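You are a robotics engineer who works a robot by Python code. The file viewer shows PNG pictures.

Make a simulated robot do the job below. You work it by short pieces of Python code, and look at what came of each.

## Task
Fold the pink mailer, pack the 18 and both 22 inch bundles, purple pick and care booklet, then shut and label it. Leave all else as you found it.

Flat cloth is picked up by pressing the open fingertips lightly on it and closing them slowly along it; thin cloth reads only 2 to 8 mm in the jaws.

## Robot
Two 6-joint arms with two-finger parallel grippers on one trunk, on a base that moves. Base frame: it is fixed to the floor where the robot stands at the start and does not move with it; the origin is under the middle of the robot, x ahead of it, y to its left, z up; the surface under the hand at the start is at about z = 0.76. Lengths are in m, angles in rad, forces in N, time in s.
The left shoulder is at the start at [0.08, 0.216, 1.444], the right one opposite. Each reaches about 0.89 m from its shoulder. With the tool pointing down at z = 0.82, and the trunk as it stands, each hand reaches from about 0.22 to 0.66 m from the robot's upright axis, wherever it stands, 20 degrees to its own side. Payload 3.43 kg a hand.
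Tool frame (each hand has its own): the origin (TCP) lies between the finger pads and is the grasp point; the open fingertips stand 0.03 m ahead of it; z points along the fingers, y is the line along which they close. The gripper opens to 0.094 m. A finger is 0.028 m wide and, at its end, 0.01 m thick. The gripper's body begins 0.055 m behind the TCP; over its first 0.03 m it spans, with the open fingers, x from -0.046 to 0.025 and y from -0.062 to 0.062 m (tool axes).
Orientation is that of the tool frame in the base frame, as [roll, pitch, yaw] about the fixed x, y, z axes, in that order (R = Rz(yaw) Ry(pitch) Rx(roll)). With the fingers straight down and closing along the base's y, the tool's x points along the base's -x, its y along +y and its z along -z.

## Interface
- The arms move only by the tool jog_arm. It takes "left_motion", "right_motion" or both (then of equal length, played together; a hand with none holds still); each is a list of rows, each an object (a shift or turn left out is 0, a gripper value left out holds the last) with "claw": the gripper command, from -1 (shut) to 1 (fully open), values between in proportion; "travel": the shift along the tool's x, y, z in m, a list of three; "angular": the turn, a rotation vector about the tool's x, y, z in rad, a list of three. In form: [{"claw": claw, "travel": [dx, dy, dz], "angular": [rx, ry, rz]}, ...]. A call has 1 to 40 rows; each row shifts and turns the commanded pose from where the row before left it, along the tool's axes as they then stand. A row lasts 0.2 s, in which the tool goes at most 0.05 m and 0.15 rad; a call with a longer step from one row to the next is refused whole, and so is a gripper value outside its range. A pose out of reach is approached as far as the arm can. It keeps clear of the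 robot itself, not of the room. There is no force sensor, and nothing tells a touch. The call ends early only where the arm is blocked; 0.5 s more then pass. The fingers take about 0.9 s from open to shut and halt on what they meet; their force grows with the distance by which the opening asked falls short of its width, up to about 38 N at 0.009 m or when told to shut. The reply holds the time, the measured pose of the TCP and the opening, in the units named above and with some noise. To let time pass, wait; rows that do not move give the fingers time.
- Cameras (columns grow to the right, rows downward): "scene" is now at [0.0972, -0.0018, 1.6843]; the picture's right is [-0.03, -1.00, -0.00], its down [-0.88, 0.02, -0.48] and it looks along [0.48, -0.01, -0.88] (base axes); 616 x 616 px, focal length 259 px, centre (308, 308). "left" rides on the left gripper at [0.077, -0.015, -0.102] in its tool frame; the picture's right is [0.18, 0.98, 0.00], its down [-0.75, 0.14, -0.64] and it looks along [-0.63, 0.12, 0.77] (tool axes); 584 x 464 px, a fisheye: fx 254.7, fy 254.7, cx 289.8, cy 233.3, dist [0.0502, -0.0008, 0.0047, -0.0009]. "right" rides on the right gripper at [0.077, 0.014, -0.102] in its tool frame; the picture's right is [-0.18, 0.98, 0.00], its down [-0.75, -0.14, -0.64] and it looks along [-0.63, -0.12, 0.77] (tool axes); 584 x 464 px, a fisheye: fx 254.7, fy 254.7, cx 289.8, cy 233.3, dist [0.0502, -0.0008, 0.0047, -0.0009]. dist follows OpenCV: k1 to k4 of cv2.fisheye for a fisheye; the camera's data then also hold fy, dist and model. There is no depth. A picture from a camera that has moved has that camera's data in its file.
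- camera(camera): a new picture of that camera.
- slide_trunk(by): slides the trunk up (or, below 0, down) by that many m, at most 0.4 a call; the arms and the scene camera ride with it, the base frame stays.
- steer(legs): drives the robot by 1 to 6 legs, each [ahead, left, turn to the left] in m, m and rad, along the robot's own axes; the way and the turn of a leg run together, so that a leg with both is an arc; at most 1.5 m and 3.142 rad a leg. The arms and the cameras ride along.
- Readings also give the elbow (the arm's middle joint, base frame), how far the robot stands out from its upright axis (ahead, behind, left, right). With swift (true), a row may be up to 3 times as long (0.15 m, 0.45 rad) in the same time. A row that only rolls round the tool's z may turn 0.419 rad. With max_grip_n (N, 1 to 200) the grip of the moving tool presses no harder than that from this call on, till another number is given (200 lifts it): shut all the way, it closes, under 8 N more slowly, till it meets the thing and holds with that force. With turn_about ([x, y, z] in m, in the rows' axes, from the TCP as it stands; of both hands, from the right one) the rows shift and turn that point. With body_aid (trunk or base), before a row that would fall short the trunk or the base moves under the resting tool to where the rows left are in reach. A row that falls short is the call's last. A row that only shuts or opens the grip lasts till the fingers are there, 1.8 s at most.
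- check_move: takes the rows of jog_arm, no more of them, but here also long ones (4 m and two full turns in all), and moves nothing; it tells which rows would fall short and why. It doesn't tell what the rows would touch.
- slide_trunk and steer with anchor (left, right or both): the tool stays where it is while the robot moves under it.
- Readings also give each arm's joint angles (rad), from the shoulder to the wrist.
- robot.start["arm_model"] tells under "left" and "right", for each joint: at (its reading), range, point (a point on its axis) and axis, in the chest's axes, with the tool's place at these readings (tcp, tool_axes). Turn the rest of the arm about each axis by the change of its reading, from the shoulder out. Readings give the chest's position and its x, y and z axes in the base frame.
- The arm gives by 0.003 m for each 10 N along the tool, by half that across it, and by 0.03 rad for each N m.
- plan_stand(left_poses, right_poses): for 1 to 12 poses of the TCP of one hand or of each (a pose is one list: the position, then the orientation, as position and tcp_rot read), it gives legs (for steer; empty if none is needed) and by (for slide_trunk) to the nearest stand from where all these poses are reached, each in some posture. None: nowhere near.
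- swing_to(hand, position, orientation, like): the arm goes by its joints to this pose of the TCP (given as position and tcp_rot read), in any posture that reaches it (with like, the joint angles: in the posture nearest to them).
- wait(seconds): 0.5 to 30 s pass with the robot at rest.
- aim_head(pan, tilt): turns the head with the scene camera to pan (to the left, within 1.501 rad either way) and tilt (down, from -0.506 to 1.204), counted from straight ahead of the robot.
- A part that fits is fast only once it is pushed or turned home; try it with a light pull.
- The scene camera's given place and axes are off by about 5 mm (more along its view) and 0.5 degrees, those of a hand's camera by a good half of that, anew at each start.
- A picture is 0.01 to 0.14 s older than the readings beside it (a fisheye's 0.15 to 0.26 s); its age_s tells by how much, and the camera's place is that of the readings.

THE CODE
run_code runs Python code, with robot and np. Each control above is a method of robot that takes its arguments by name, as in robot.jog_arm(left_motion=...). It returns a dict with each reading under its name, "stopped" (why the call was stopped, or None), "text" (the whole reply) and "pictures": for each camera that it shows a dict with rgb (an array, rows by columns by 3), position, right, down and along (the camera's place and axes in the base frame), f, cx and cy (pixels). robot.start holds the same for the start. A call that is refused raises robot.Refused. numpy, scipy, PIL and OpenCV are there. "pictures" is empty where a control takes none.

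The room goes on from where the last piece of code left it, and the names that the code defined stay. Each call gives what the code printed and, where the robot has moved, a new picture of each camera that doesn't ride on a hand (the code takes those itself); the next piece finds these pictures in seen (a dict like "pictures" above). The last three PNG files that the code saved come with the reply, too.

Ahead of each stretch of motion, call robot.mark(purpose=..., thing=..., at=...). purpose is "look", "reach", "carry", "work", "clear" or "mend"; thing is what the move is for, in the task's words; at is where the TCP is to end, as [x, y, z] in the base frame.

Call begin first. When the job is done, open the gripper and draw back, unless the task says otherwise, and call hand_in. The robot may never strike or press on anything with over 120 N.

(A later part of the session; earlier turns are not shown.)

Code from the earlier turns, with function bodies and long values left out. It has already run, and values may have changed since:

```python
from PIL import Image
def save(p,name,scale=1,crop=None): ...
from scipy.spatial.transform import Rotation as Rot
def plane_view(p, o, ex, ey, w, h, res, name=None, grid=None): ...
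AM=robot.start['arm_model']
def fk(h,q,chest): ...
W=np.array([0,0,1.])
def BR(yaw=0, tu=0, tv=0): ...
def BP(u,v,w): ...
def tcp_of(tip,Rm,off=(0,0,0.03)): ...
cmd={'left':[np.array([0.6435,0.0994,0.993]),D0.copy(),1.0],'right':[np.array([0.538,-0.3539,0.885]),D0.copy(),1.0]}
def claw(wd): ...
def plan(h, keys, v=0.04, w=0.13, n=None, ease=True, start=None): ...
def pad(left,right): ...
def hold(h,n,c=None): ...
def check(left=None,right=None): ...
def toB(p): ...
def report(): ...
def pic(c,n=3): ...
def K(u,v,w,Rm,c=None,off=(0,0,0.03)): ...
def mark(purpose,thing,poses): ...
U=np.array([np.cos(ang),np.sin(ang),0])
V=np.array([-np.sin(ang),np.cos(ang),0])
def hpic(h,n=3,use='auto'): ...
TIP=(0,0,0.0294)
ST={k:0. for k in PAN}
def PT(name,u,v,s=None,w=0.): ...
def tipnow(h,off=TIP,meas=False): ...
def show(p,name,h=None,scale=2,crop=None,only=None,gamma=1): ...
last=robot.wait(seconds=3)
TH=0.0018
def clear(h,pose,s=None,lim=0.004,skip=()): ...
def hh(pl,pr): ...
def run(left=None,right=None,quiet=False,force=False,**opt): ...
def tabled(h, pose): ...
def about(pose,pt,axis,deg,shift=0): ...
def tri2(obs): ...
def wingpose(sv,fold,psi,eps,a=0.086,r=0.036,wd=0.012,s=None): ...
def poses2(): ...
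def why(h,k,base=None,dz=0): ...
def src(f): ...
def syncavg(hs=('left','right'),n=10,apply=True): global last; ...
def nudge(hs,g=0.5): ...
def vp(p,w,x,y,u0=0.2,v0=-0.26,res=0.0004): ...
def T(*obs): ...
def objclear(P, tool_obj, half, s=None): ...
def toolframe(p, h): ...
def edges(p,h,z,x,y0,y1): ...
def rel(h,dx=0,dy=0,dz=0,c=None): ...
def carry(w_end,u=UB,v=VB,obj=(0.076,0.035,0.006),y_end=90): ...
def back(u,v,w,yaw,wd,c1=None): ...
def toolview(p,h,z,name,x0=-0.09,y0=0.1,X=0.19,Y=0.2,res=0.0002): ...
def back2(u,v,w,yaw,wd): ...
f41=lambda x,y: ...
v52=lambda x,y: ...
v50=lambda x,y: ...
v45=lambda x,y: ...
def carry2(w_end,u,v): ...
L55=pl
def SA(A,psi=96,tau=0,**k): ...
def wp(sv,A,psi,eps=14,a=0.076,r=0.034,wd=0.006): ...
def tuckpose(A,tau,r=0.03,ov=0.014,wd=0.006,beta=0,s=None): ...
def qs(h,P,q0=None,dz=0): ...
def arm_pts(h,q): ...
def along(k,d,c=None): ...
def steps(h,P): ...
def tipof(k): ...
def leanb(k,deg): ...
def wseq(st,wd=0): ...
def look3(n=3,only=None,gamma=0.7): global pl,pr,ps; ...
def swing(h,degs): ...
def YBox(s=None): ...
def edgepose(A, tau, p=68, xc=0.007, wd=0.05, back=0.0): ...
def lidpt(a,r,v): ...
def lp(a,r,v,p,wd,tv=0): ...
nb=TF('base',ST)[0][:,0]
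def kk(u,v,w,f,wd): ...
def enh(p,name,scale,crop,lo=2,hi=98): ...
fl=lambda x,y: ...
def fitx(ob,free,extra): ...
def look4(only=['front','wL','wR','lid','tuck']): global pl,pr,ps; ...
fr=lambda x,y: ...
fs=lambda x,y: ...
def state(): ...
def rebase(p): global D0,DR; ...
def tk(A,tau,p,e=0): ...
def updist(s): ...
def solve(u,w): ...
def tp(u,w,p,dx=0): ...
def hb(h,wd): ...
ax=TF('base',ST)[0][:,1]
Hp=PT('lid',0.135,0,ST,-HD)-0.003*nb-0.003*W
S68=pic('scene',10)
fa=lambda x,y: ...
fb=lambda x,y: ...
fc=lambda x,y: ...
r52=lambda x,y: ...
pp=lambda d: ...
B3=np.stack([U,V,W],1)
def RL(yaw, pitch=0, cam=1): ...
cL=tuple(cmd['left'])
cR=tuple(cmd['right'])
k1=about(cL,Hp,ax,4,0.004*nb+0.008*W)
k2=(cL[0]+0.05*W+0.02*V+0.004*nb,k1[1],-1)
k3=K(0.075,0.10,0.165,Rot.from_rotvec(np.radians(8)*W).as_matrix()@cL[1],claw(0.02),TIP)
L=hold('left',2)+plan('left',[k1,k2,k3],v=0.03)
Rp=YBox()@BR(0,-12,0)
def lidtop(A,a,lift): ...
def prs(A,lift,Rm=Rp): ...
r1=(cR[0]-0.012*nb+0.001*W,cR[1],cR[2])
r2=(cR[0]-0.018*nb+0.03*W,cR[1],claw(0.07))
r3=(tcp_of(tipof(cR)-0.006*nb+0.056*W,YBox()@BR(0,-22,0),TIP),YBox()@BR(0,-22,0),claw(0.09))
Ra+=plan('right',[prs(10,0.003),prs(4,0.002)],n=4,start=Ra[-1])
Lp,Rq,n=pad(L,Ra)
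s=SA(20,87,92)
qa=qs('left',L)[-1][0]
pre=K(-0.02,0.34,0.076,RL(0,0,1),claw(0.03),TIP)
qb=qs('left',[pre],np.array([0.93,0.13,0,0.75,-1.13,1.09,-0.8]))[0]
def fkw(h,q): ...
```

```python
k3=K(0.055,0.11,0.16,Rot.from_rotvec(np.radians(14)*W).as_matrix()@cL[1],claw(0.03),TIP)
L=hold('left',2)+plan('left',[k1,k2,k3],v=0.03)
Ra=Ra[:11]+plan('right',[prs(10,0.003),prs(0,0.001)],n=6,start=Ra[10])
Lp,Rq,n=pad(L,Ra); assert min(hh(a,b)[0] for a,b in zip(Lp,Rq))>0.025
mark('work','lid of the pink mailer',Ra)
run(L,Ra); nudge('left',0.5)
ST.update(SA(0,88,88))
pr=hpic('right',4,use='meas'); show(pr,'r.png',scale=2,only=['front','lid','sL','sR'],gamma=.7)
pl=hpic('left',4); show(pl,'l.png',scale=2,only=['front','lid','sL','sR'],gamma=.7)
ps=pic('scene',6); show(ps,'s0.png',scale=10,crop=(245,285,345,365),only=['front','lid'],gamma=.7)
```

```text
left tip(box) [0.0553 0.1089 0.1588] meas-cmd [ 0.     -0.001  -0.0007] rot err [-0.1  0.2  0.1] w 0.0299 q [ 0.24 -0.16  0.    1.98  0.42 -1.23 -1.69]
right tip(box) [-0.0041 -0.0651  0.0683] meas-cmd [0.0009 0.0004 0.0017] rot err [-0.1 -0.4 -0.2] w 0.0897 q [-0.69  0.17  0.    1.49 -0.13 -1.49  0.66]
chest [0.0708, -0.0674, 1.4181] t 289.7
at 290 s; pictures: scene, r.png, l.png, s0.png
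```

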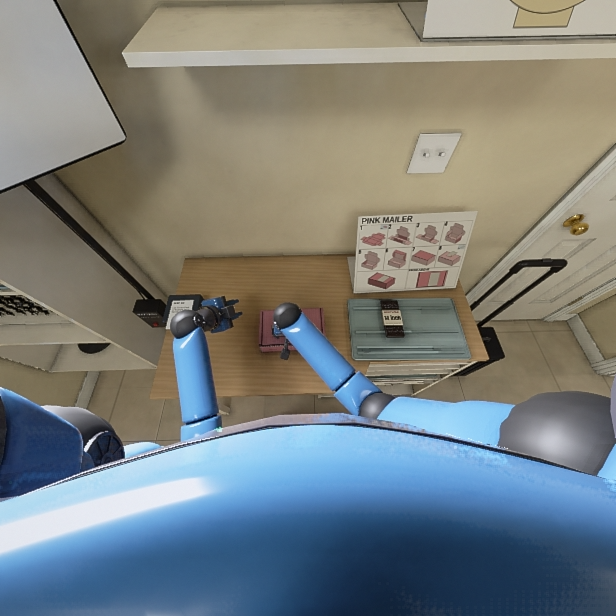

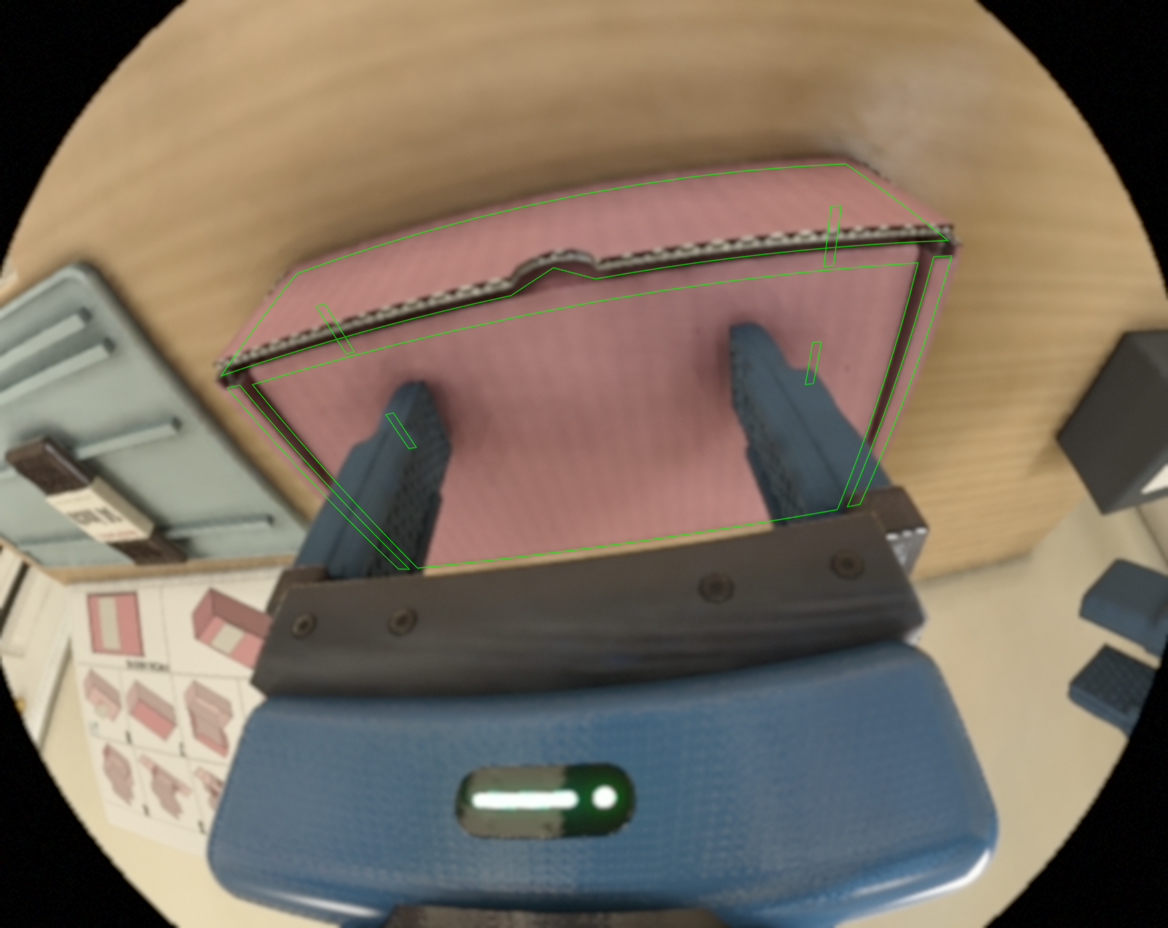

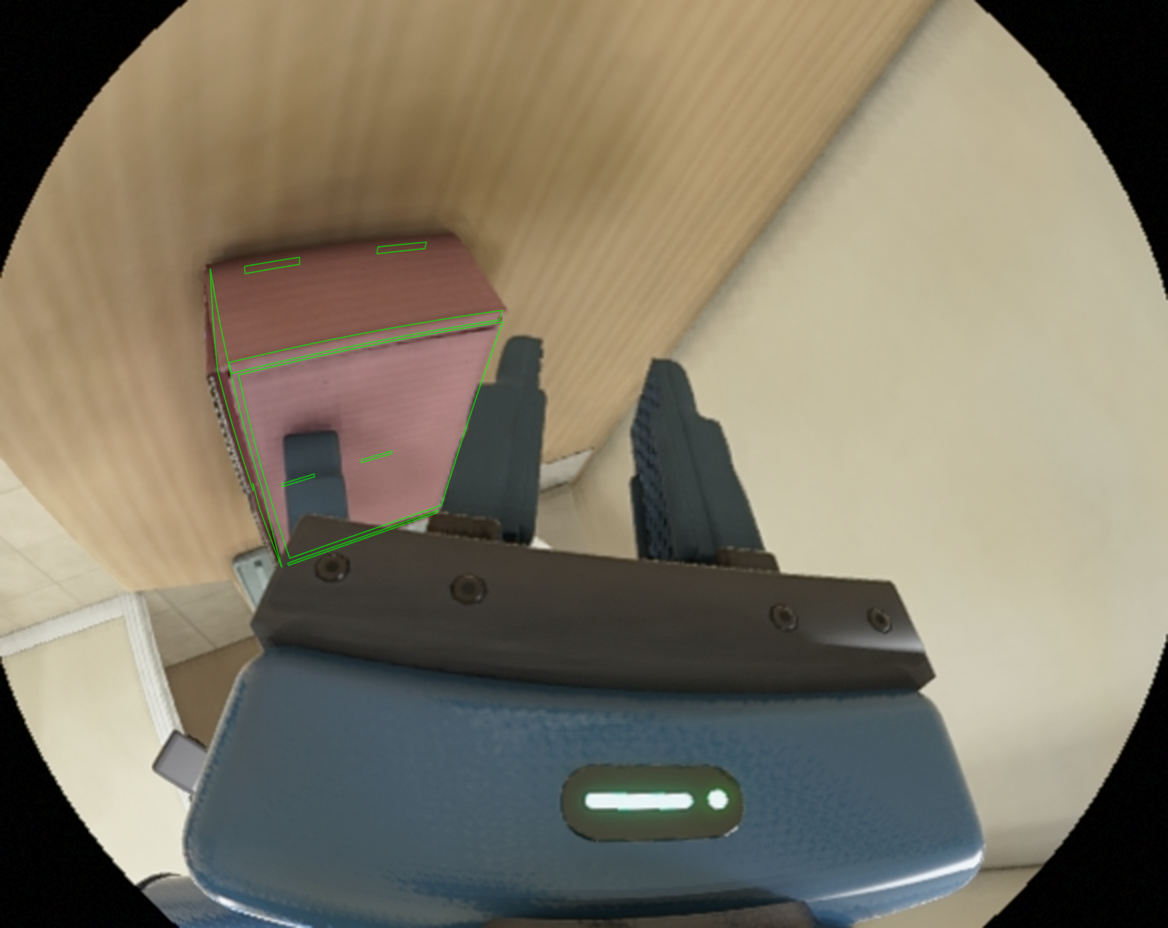

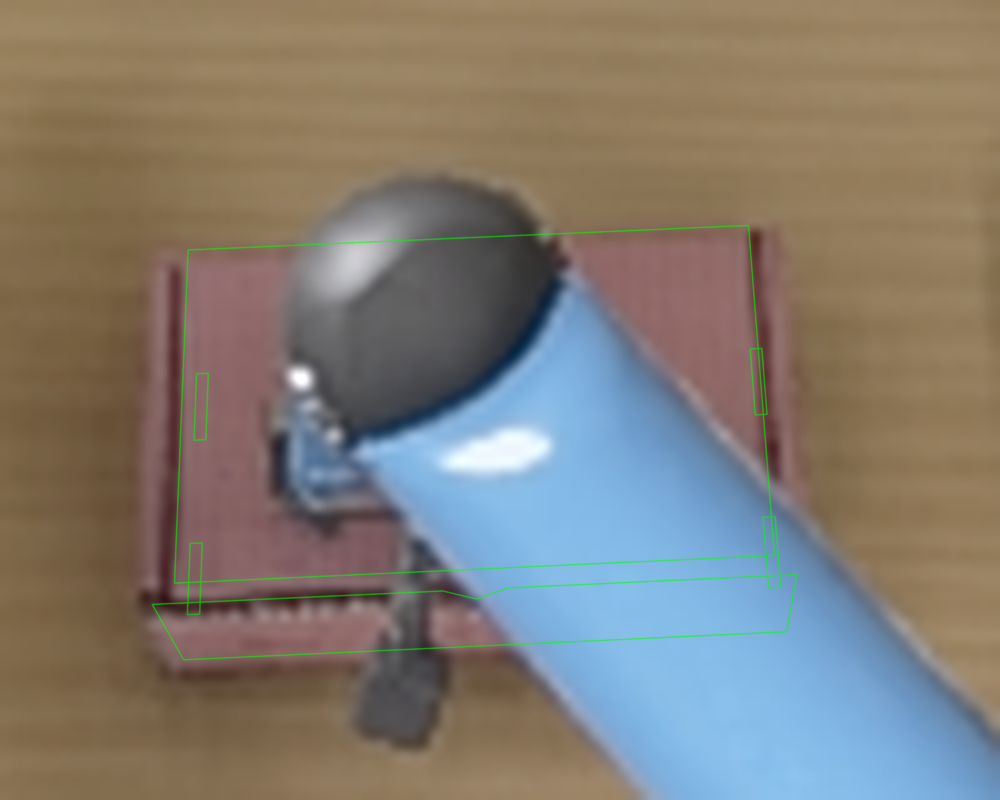

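```python
import inspect
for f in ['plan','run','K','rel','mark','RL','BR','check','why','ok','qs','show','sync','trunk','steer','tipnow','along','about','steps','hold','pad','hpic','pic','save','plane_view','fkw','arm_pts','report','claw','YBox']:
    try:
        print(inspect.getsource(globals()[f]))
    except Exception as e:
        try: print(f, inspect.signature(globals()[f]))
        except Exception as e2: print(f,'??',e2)
print(ST)
p=pic('scene','s0.png')
```

```text
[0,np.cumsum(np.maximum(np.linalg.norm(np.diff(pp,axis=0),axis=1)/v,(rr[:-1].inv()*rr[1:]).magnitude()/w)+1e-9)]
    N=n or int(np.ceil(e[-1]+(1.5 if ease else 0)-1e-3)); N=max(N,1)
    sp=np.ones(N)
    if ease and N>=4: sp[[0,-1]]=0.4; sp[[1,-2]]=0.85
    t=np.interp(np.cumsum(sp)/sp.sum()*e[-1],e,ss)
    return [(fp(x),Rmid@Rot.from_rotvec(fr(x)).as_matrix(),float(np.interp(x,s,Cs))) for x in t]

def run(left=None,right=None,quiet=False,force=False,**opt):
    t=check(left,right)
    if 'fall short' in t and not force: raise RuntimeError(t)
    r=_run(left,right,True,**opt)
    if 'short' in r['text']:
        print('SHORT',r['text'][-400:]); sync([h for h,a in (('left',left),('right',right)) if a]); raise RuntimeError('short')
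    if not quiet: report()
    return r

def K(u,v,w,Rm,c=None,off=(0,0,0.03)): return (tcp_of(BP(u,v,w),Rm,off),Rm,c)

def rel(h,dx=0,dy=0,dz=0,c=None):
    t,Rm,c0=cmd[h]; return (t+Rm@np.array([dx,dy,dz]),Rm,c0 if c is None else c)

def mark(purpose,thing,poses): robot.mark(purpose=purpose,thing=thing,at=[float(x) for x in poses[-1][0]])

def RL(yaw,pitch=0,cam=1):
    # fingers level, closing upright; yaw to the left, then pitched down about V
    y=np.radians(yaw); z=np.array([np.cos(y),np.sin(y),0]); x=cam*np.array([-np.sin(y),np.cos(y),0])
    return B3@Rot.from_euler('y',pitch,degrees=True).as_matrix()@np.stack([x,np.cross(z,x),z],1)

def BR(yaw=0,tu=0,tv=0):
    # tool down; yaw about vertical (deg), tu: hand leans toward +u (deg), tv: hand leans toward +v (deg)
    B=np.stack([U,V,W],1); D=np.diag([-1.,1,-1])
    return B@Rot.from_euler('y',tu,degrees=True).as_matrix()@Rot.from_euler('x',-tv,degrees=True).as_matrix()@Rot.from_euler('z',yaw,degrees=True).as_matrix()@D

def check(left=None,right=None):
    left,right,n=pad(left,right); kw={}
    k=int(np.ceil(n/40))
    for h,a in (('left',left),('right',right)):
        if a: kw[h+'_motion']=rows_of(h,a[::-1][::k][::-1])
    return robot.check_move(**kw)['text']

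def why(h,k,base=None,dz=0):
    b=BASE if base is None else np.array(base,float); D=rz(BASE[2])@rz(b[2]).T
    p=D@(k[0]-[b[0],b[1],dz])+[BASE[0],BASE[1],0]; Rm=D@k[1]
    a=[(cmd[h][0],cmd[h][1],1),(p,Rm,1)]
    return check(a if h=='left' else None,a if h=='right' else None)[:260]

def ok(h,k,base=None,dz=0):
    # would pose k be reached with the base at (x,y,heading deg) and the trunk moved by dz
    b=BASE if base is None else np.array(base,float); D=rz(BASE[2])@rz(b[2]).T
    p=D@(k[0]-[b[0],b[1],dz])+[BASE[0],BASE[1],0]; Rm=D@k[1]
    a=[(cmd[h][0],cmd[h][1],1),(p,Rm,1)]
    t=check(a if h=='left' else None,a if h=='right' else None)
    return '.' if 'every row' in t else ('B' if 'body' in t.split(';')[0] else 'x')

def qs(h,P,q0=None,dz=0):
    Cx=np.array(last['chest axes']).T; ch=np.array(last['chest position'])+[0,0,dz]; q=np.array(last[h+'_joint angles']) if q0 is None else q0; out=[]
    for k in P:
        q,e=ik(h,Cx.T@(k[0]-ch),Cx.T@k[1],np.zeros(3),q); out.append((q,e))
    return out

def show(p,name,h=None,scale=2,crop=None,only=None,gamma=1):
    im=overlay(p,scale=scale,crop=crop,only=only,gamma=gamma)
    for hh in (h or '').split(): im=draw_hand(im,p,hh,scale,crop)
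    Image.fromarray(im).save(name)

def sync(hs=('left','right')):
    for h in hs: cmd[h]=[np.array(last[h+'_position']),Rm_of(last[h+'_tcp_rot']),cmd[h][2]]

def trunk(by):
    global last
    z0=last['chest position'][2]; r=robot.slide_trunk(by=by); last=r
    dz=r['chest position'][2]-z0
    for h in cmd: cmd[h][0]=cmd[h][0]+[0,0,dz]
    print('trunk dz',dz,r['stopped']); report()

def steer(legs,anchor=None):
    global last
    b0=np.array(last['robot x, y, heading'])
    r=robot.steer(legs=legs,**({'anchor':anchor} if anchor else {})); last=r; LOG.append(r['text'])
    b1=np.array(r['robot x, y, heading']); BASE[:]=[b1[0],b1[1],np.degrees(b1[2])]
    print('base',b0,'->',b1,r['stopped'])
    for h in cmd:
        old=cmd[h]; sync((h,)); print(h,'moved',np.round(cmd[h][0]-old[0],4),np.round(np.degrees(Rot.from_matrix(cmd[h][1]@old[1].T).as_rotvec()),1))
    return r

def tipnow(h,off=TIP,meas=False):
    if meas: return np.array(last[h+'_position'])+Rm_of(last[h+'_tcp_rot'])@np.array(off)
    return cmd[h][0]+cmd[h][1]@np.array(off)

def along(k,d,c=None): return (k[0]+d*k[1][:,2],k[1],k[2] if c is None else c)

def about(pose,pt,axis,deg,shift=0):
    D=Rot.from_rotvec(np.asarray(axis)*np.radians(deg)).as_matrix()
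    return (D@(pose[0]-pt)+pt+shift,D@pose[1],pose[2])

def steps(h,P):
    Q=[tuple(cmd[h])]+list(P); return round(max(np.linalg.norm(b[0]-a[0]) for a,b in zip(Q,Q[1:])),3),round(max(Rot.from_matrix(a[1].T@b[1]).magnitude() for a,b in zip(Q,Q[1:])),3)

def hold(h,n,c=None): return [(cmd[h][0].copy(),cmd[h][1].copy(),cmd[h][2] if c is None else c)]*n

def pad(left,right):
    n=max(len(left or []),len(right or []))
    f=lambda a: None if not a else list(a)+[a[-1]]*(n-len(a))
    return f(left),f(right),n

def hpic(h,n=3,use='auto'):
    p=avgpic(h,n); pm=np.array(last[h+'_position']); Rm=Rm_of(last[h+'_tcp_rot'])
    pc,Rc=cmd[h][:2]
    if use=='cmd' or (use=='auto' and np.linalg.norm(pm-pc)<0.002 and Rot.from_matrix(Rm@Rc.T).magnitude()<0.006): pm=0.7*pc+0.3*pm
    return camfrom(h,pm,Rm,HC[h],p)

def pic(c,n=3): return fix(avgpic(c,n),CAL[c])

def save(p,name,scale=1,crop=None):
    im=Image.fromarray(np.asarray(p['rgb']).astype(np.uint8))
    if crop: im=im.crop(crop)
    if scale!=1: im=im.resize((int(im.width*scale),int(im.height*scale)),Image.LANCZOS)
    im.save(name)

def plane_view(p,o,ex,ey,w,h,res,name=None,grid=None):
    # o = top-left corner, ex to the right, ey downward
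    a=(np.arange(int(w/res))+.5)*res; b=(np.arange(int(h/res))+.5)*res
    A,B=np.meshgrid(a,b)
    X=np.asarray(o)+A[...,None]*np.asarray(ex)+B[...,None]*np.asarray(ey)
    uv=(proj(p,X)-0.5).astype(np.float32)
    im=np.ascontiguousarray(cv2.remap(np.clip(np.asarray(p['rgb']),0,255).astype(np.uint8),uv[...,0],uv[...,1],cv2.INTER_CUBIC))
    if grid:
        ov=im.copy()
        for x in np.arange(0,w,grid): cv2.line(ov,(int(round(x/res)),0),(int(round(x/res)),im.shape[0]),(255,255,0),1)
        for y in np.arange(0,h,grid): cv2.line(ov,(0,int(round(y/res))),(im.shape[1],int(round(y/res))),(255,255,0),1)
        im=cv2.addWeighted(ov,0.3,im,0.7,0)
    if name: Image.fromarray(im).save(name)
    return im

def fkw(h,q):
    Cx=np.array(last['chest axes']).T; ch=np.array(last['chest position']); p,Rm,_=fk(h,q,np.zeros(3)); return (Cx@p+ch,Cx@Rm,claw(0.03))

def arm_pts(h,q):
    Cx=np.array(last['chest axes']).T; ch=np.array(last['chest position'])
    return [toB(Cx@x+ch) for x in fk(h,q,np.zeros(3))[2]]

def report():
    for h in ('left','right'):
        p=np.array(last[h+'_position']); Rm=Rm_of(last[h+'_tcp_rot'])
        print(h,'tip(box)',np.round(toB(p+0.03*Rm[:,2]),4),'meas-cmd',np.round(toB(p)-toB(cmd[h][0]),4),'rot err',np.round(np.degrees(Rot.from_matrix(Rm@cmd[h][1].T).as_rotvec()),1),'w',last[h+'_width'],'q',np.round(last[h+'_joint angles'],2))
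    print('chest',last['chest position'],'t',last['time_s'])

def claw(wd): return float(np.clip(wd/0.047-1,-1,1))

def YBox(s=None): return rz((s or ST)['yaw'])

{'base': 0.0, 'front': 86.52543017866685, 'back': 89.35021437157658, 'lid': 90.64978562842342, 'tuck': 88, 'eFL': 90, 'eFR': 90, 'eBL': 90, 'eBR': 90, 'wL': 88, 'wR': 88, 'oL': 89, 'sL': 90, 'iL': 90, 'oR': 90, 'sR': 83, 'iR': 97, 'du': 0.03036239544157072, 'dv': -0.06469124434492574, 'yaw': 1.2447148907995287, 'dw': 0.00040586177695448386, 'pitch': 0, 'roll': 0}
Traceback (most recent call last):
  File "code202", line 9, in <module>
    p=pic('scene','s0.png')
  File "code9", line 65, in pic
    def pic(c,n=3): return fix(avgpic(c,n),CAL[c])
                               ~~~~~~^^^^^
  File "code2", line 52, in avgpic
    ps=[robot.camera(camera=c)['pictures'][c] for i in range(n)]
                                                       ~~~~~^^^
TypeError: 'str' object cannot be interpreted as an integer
at 290 s; pictures: none, as the robot has not moved
```

```python
ps=pic('scene',4); save(ps,'s0.png',2)
report()
```

```text
left tip(box) [0.0553 0.1089 0.1588] meas-cmd [ 0.     -0.0005 -0.0004] rot err [-0.   0.1  0.1] w 0.0299 q [ 0.24 -0.16  0.    1.98  0.42 -1.23 -1.69]
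right tip(box) [-0.0041 -0.0651  0.0683] meas-cmd [0.0009 0.0004 0.0017] rot err [-0.1 -0.4 -0.2] w 0.0897 q [-0.69  0.17  0.    1.49 -0.13 -1.49  0.66]
chest [0.0708, -0.0674, 1.4181] t 289.7
at 290 s; pictures: s0.png
```

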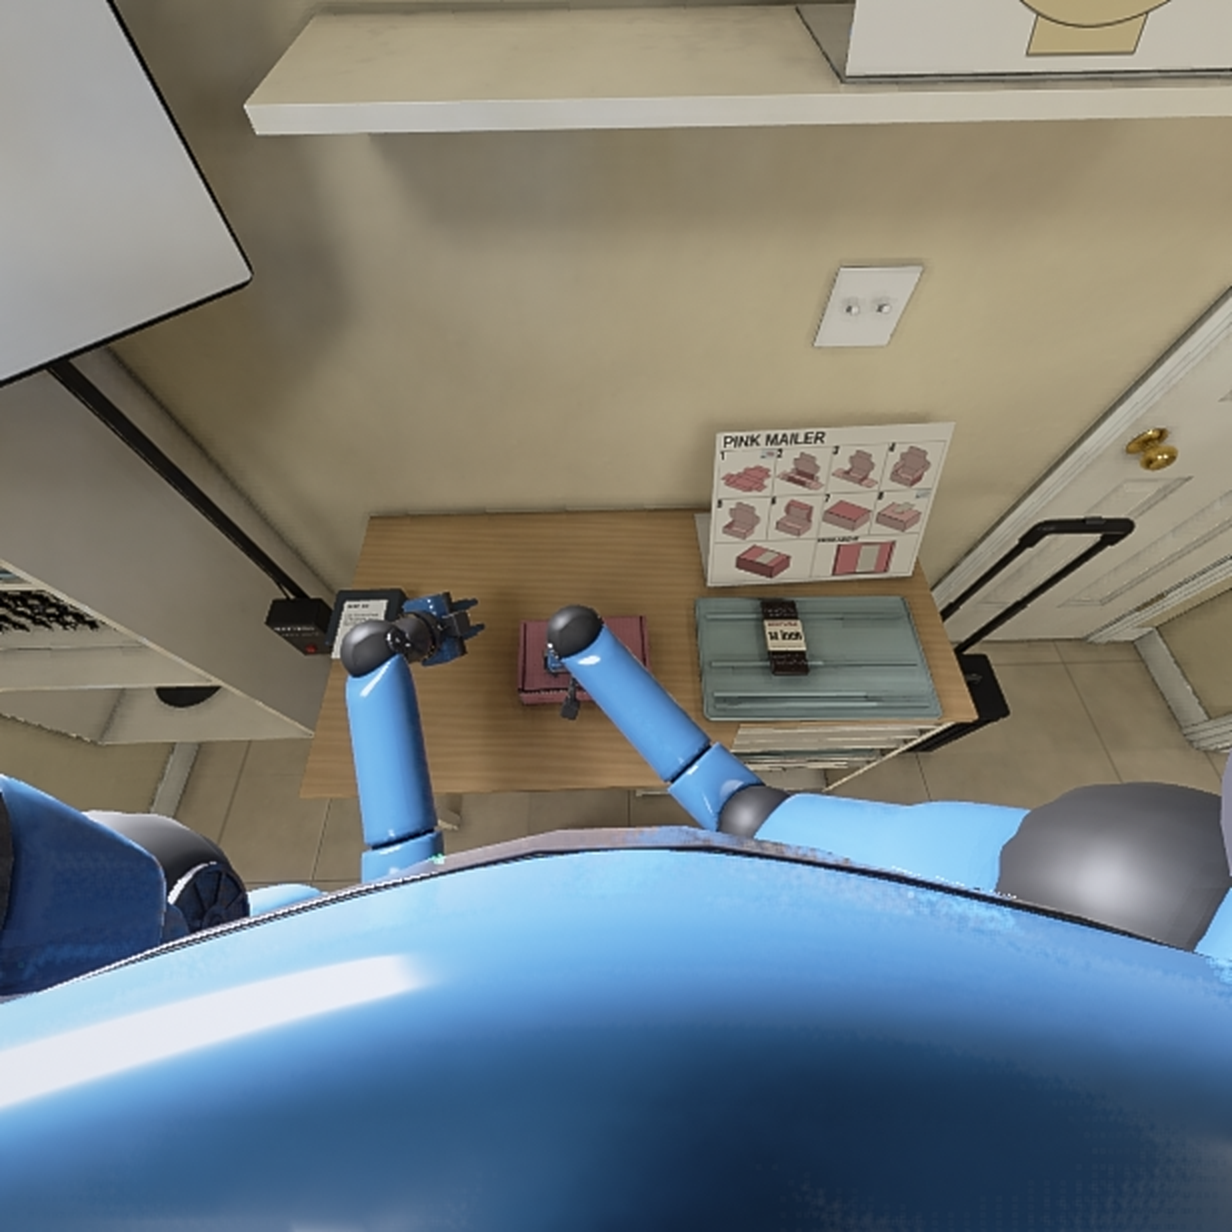

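```python
Rr=YBox()@BR(0,-12,0)
P1=plan('right',[K(-0.004,-0.065,0.0638,Rr)],n=2)
P1+= [P1[-1]]
print(toB(tipnow('right')))
Rh=YBox()@BR(0,-8,-10)
P2=plan('right',[K(-0.004,-0.066,0.09,Rr),K(0.02,-0.13,0.135,Rh,claw(0.06)),K(0.05,-0.21,0.15,Rh,claw(0.04))],v=0.04,start=P1[-1])
print(check(None,P1+P2), steps('right',P1+P2))
mark('work','pink mailer lid',P1); run(None,P1)
mark('clear','pink mailer lid',P2); run(None,P2)
ST.update(SA(0,90,88)) if False else None
look4(only=['front','lid','oL','oR'])
```

```text
[-0.00536368 -0.06546749  0.06710152]
every row is in reach (np.float64(0.037), 0.101)
left tip(box) [0.0543 0.1091 0.1607] meas-cmd [-0.0012 -0.0003  0.0014] rot err [-0.1 -0.1  0.1] w 0.0299 q [ 0.24 -0.16  0.    1.98  0.42 -1.23 -1.69]
right tip(box) [-0.0042 -0.0651  0.0681] meas-cmd [-0.0003 -0.0001  0.0043] rot err [-0.1 -0.3 -0.2] w 0.0897 q [-0.69  0.17  0.    1.49 -0.13 -1.49  0.66]
chest [0.0699, -0.0666, 1.4184] t 290.4
left tip(box) [0.0543 0.1095 0.1586] meas-cmd [-0.001   0.0001 -0.0006] rot err [-0.   0.1 -0.1] w 0.0299 q [ 0.24 -0.16  0.    1.98  0.42 -1.23 -1.69]
right tip(box) [ 0.0505 -0.2093  0.1497] meas-cmd [ 0.0005  0.0007 -0.0003] rot err [ 0.  -0.1  0. ] w 0.0417 q [-0.2   0.15  0.    1.77  0.15 -1.75  0.2 ]
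chest [0.0709, -0.0649, 1.4189] t 292.4
at 292 s; pictures: scene, r.png, l.png, s0.png
```

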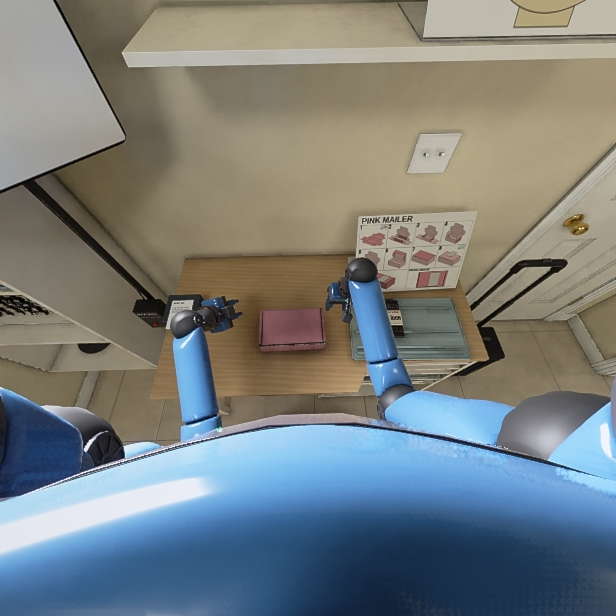

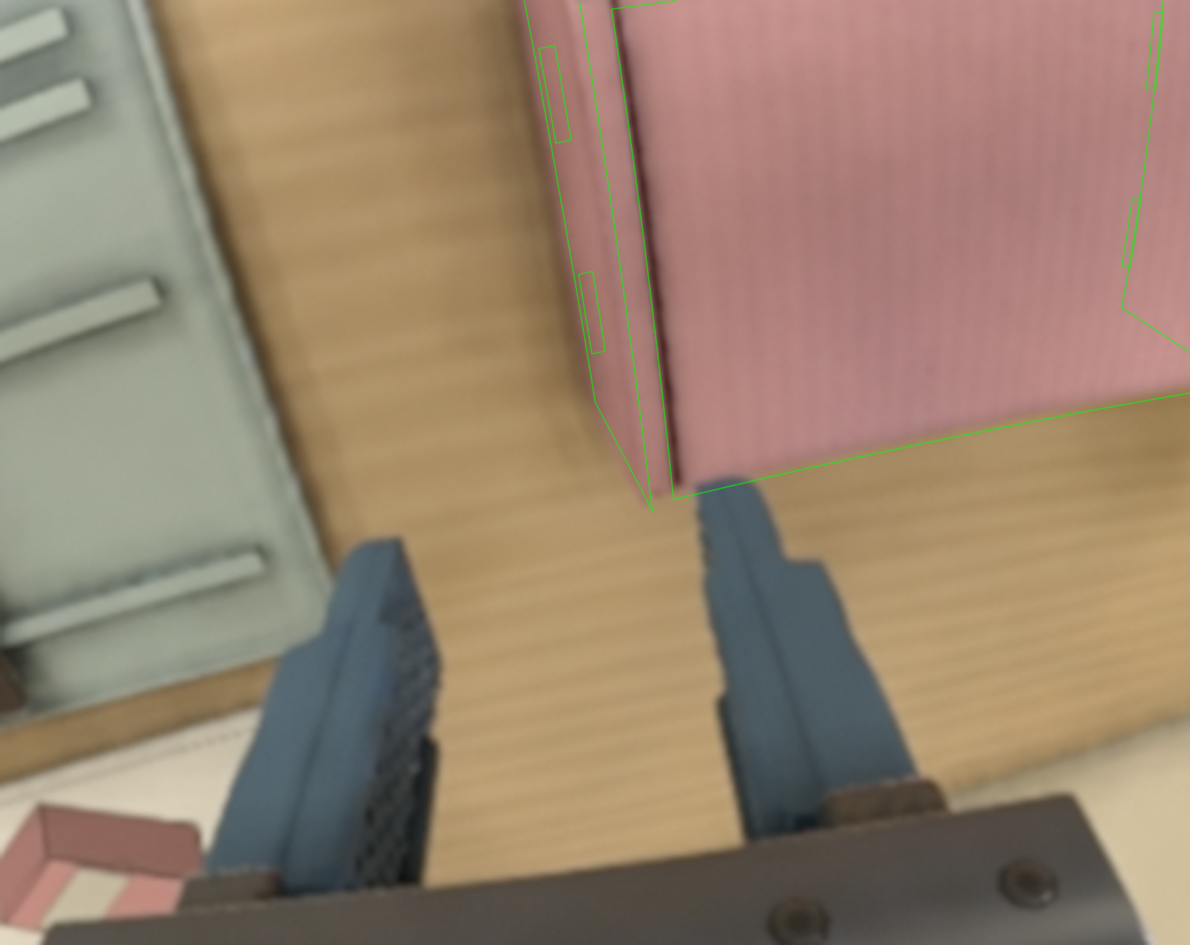

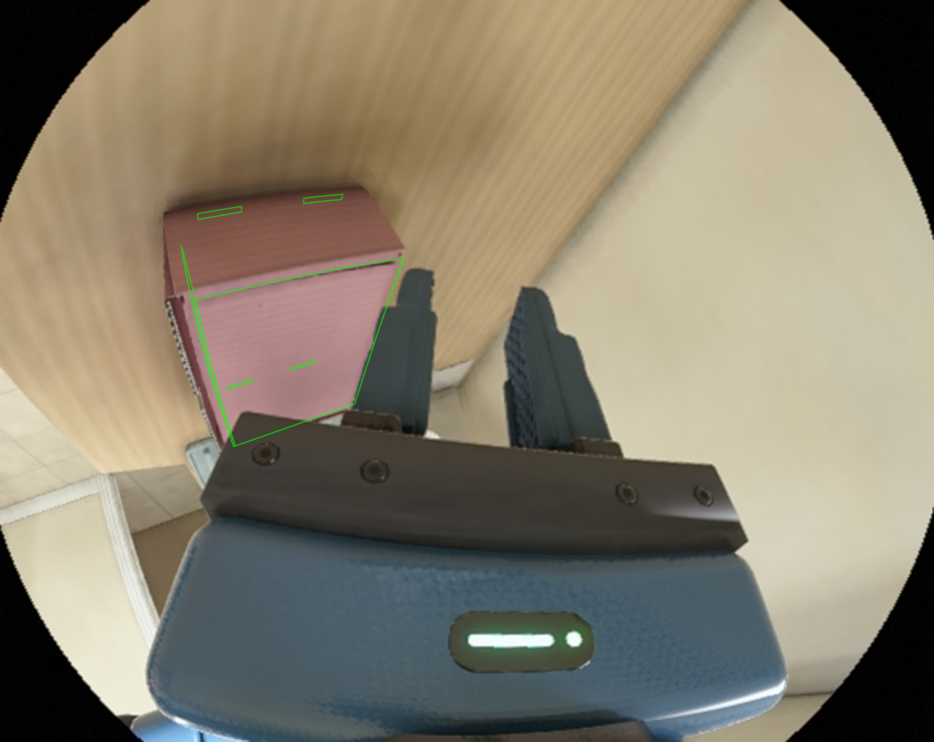

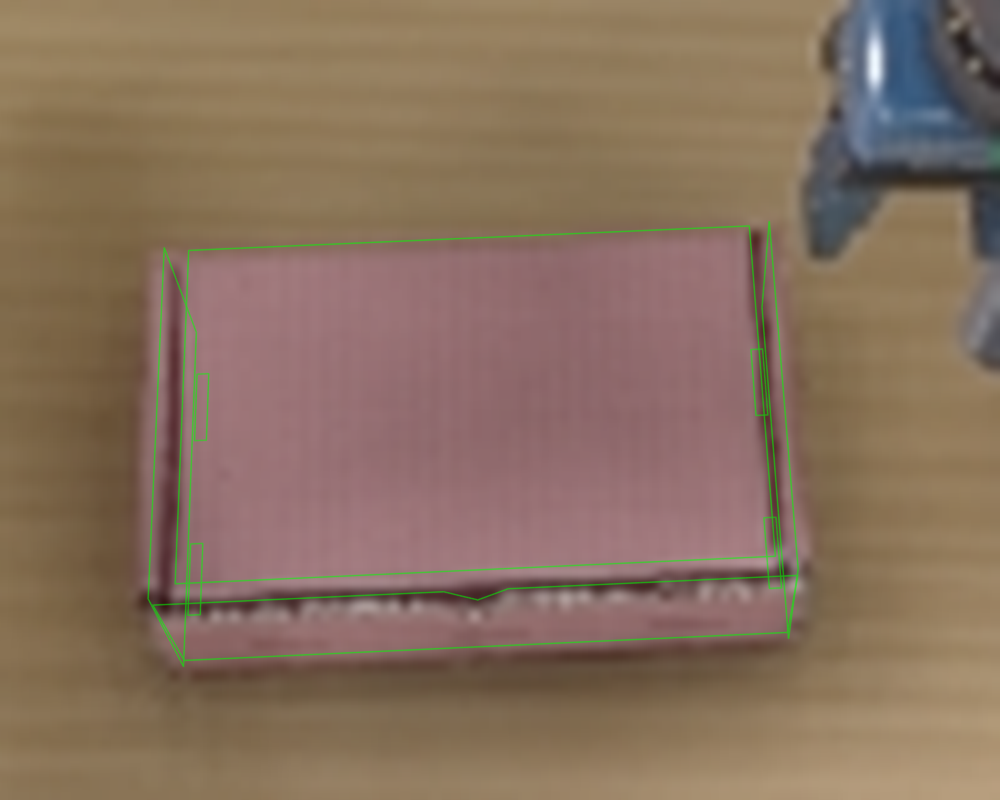

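```python
pl=hpic('left',5); pr=hpic('right',5); ps=pic('scene',8)
def sv(p,name,scale,crop,g=0.75):
    q=dict(p); q['rgb']=255*(np.clip(np.asarray(p['rgb'],float),0,255)/255)**g; save(q,name,scale,crop)
sv(pl,'l.png',6,(90,100,280,295))
sv(pr,'r.png',2,None)
plane_view(ps,BP(0.13,0.08,0.066),-V,-U,0.29,0.21,0.00025,'s0.png',0.01);
```

```text
at 292 s; pictures: l.png, r.png, s0.png
```

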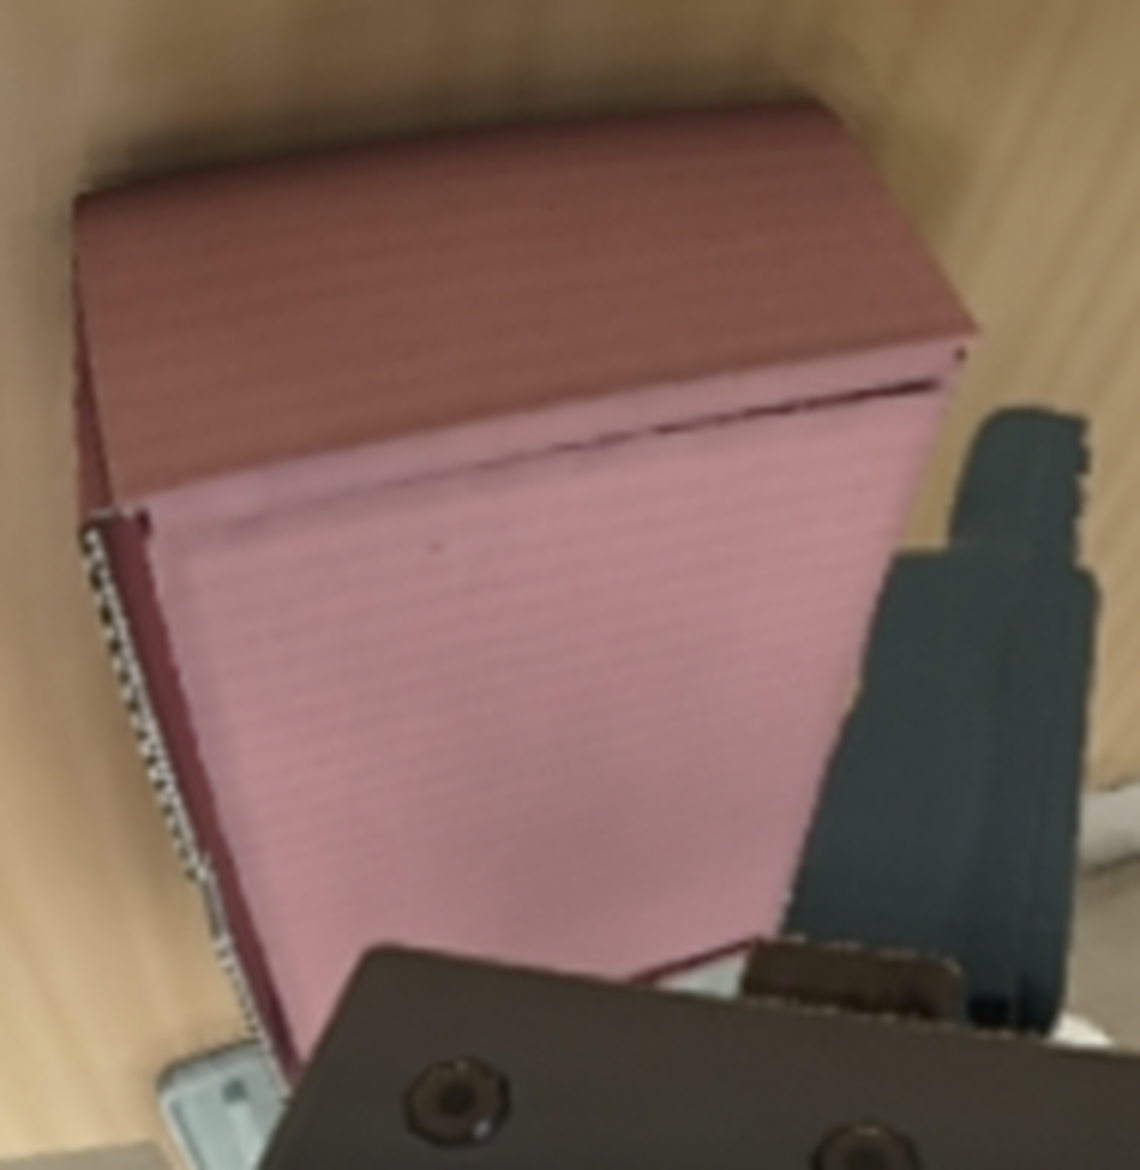

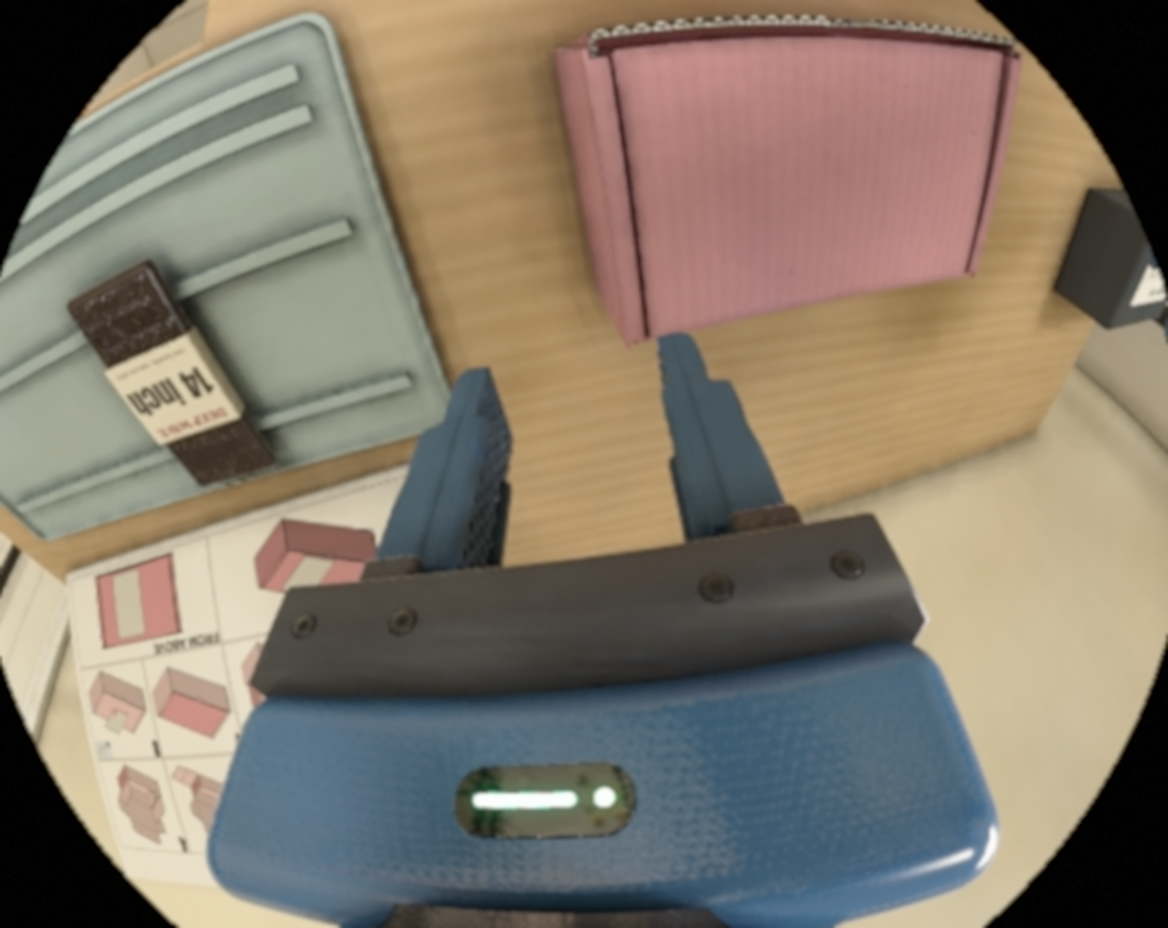

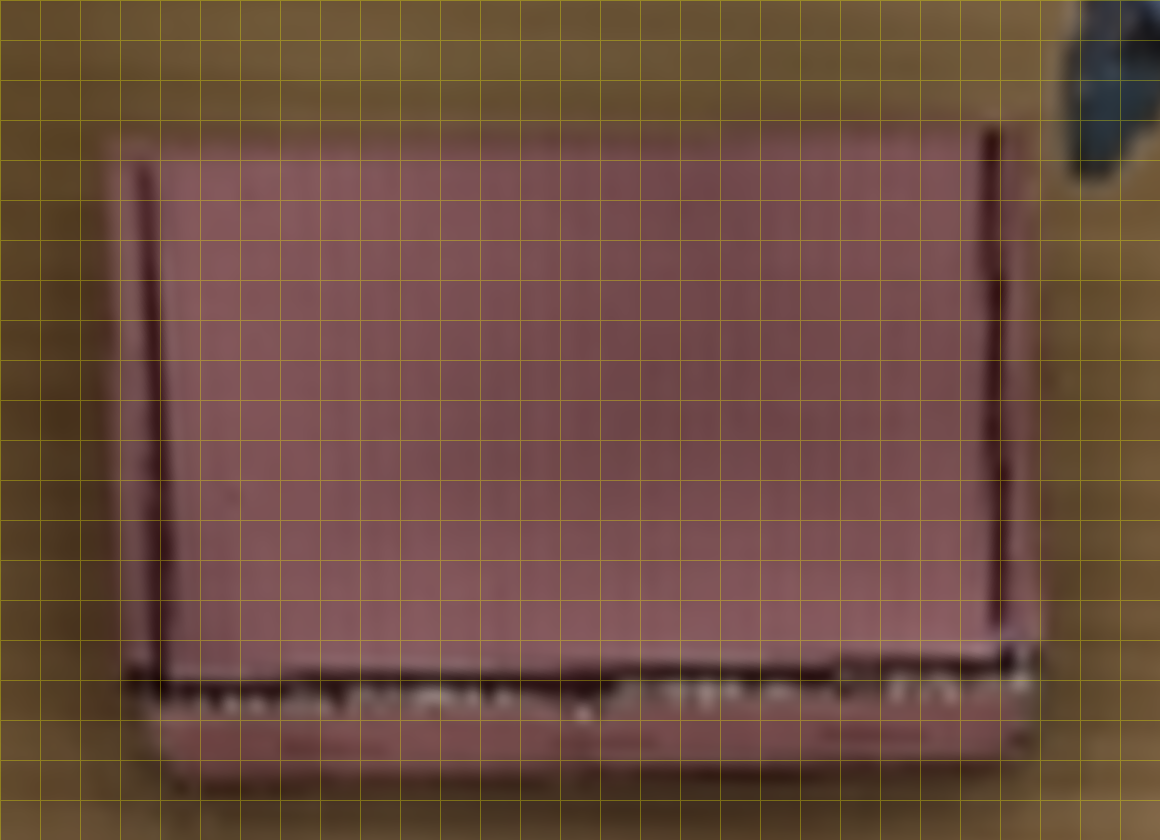

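```python
sv(ps,'s0.png',9,(345,205,485,300),1.0)
q=dict(pr); im=Image.fromarray(np.clip(pr['rgb'],0,255).astype(np.uint8)).crop((25,240,205,420)).rotate(180).resize((1260,1260),Image.LANCZOS); im.save('r.png')
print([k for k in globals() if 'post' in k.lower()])
```

```text
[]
at 292 s; pictures: s0.png, r.png
```

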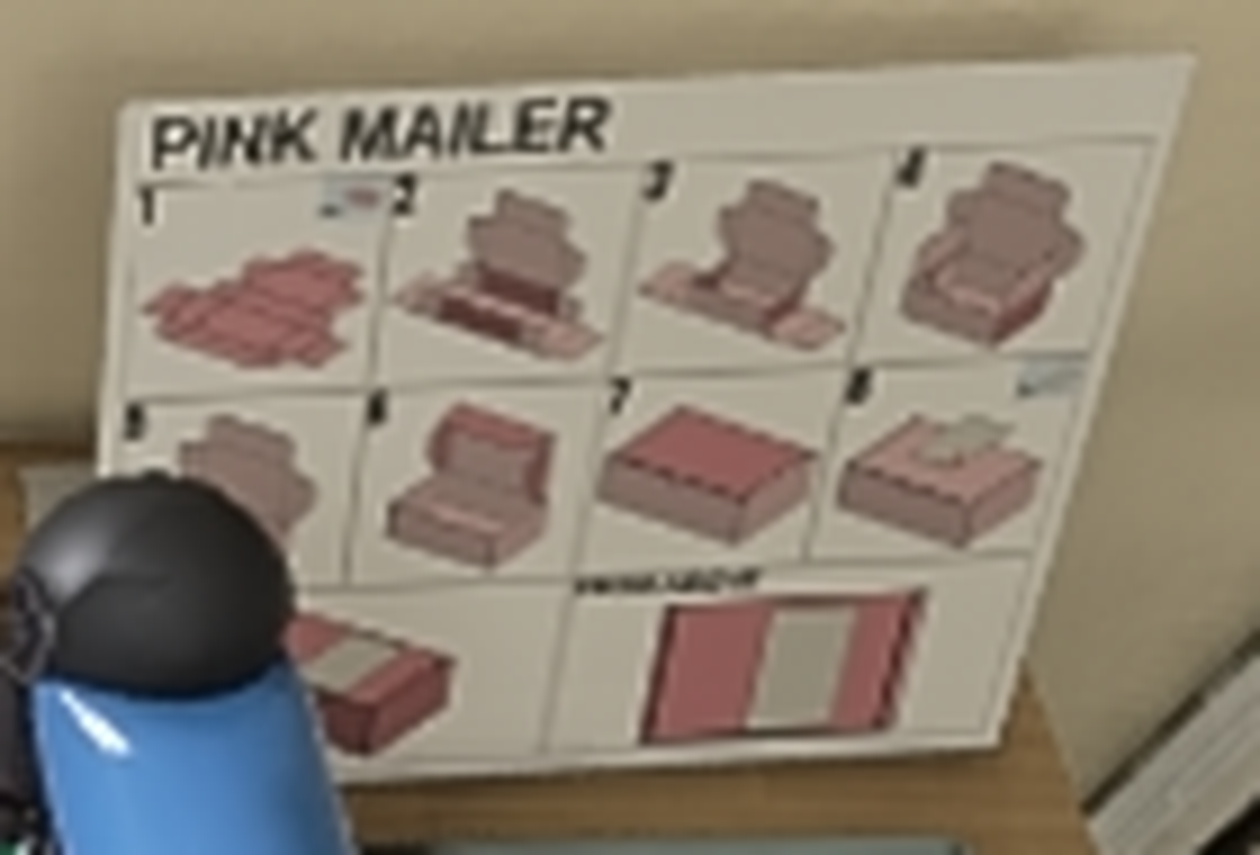

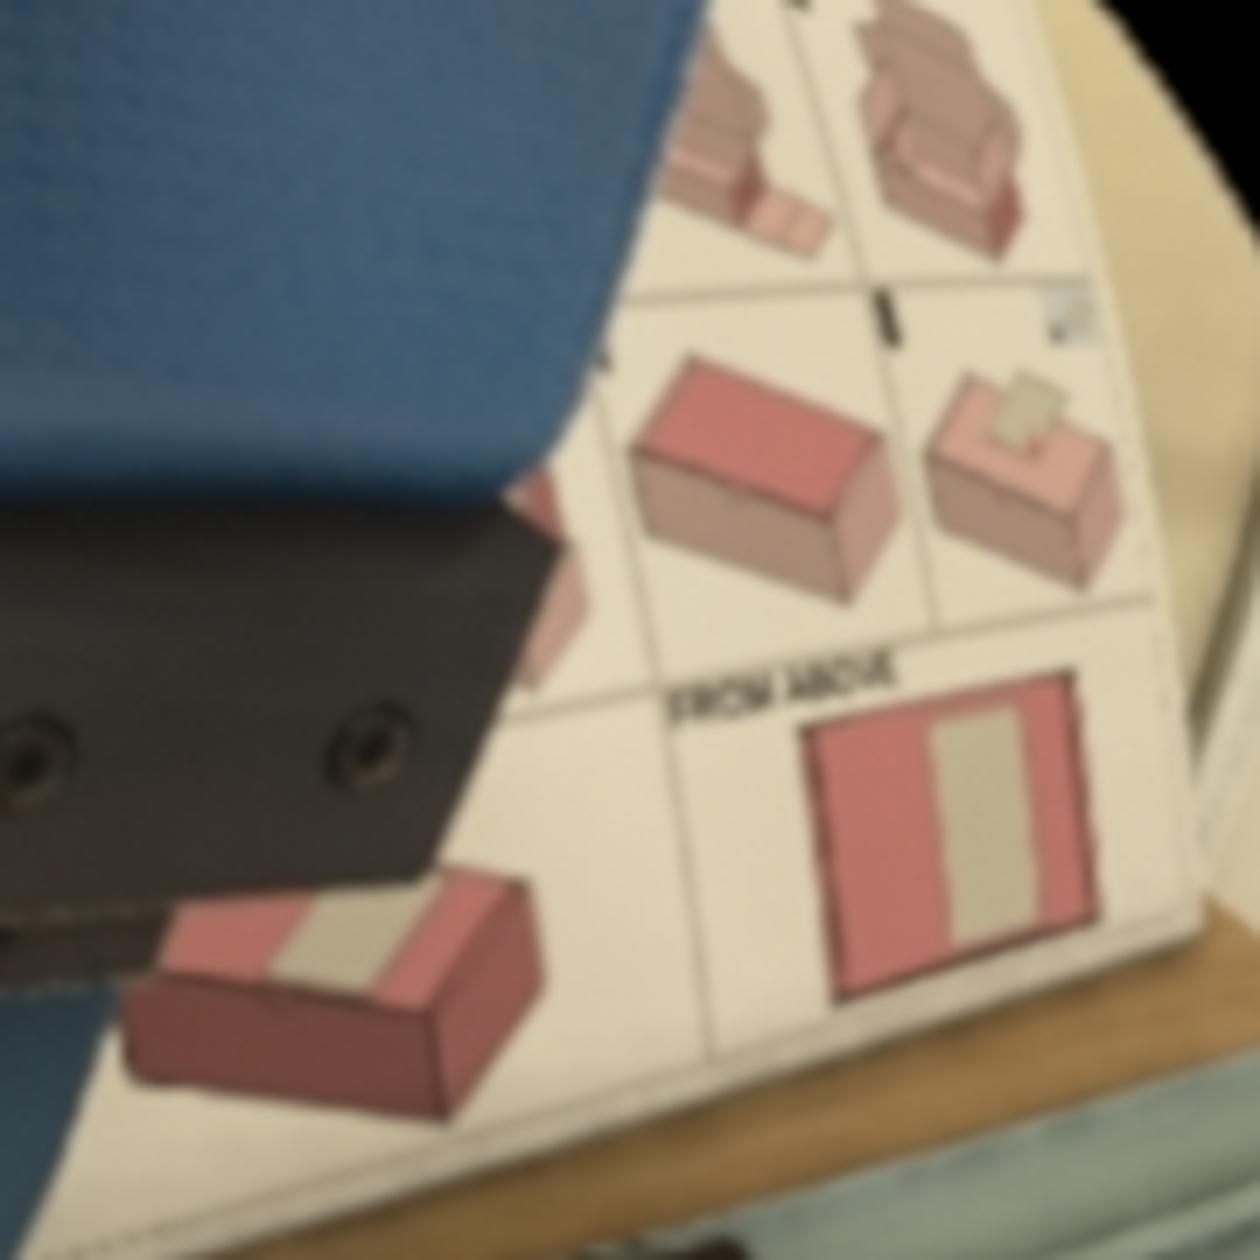

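```python
def eul(Rm): return [float(x) for x in Rot.from_matrix(Rm).as_euler('xyz')]
def p6(k): return [float(x) for x in k[0]]+eul(k[1])
pre=K(-0.035,0.335,0.078,RL(0,0),claw(0.03)); gr=K(0.042,0.34,0.071,RL(0,0)); 
plc=K(-0.013,-0.084,0.087,RL(1.2,10)); plc2=K(-0.013,-0.084,0.080,RL(1.2,5)); out=K(-0.06,-0.084,0.087,RL(1.2,10))
rp=K(0.07,-0.083,0.068,YBox()@BR(0,-5,-5))
for nm,L in (('pre,gr',[pre,gr]),('plc',[plc,plc2,out]),('all',[pre,gr,plc,plc2,out])):
    r=robot.plan_stand(left_poses=[p6(k) for k in L],right_poses=[p6(rp)]); print(nm,r['text'])
for nm,k in (('pre',pre),('gr',gr),('plc',plc),('out',out)):
    print(nm,why('left',k))
print(AM['left']['range'])
```

```text
pre,gr legs: [[0.0, -0.075, 0.0]]
by: -0.2
plc legs: [[0.0, -0.075, 0.0]]
by: -0.2
all legs: [[0.0, -0.075, 0.0]]
by: -0.2
pre left hand would fall short: row 2 (row 2: the arm would meet the robot's body; short by 0.171 m and 0.646 rad; another posture of the arm reaches the last pose; with body_aid the robot looks for a place from which the rows are in reach)
gr left hand would fall short: row 2 (row 2: joint 6 at its end (1 is at the shoulder); short by 0.094 m and 0.367 rad; another posture of the arm reaches the last pose; with body_aid the robot looks for a place from which the rows are in reach)
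plc every row is in reach
out left hand would fall short: row 2 (row 2: the arm would meet the robot's body; short by 0.013 m and 0.035 rad; no clear posture reaches the last pose from here; it does with the base -0.071 m ahead and 0.071 to the left; it does with the tool turned by [-0.035
[[-1.8675, 1.8675], [-1.15192, 2.16421], [0.0, 0.0], [0.03491, 2.56563], [-2.86234, 2.86234], [-2.00713, 2.00713], [-3.00197, 3.00197]]
at 292 s; pictures: scene
```

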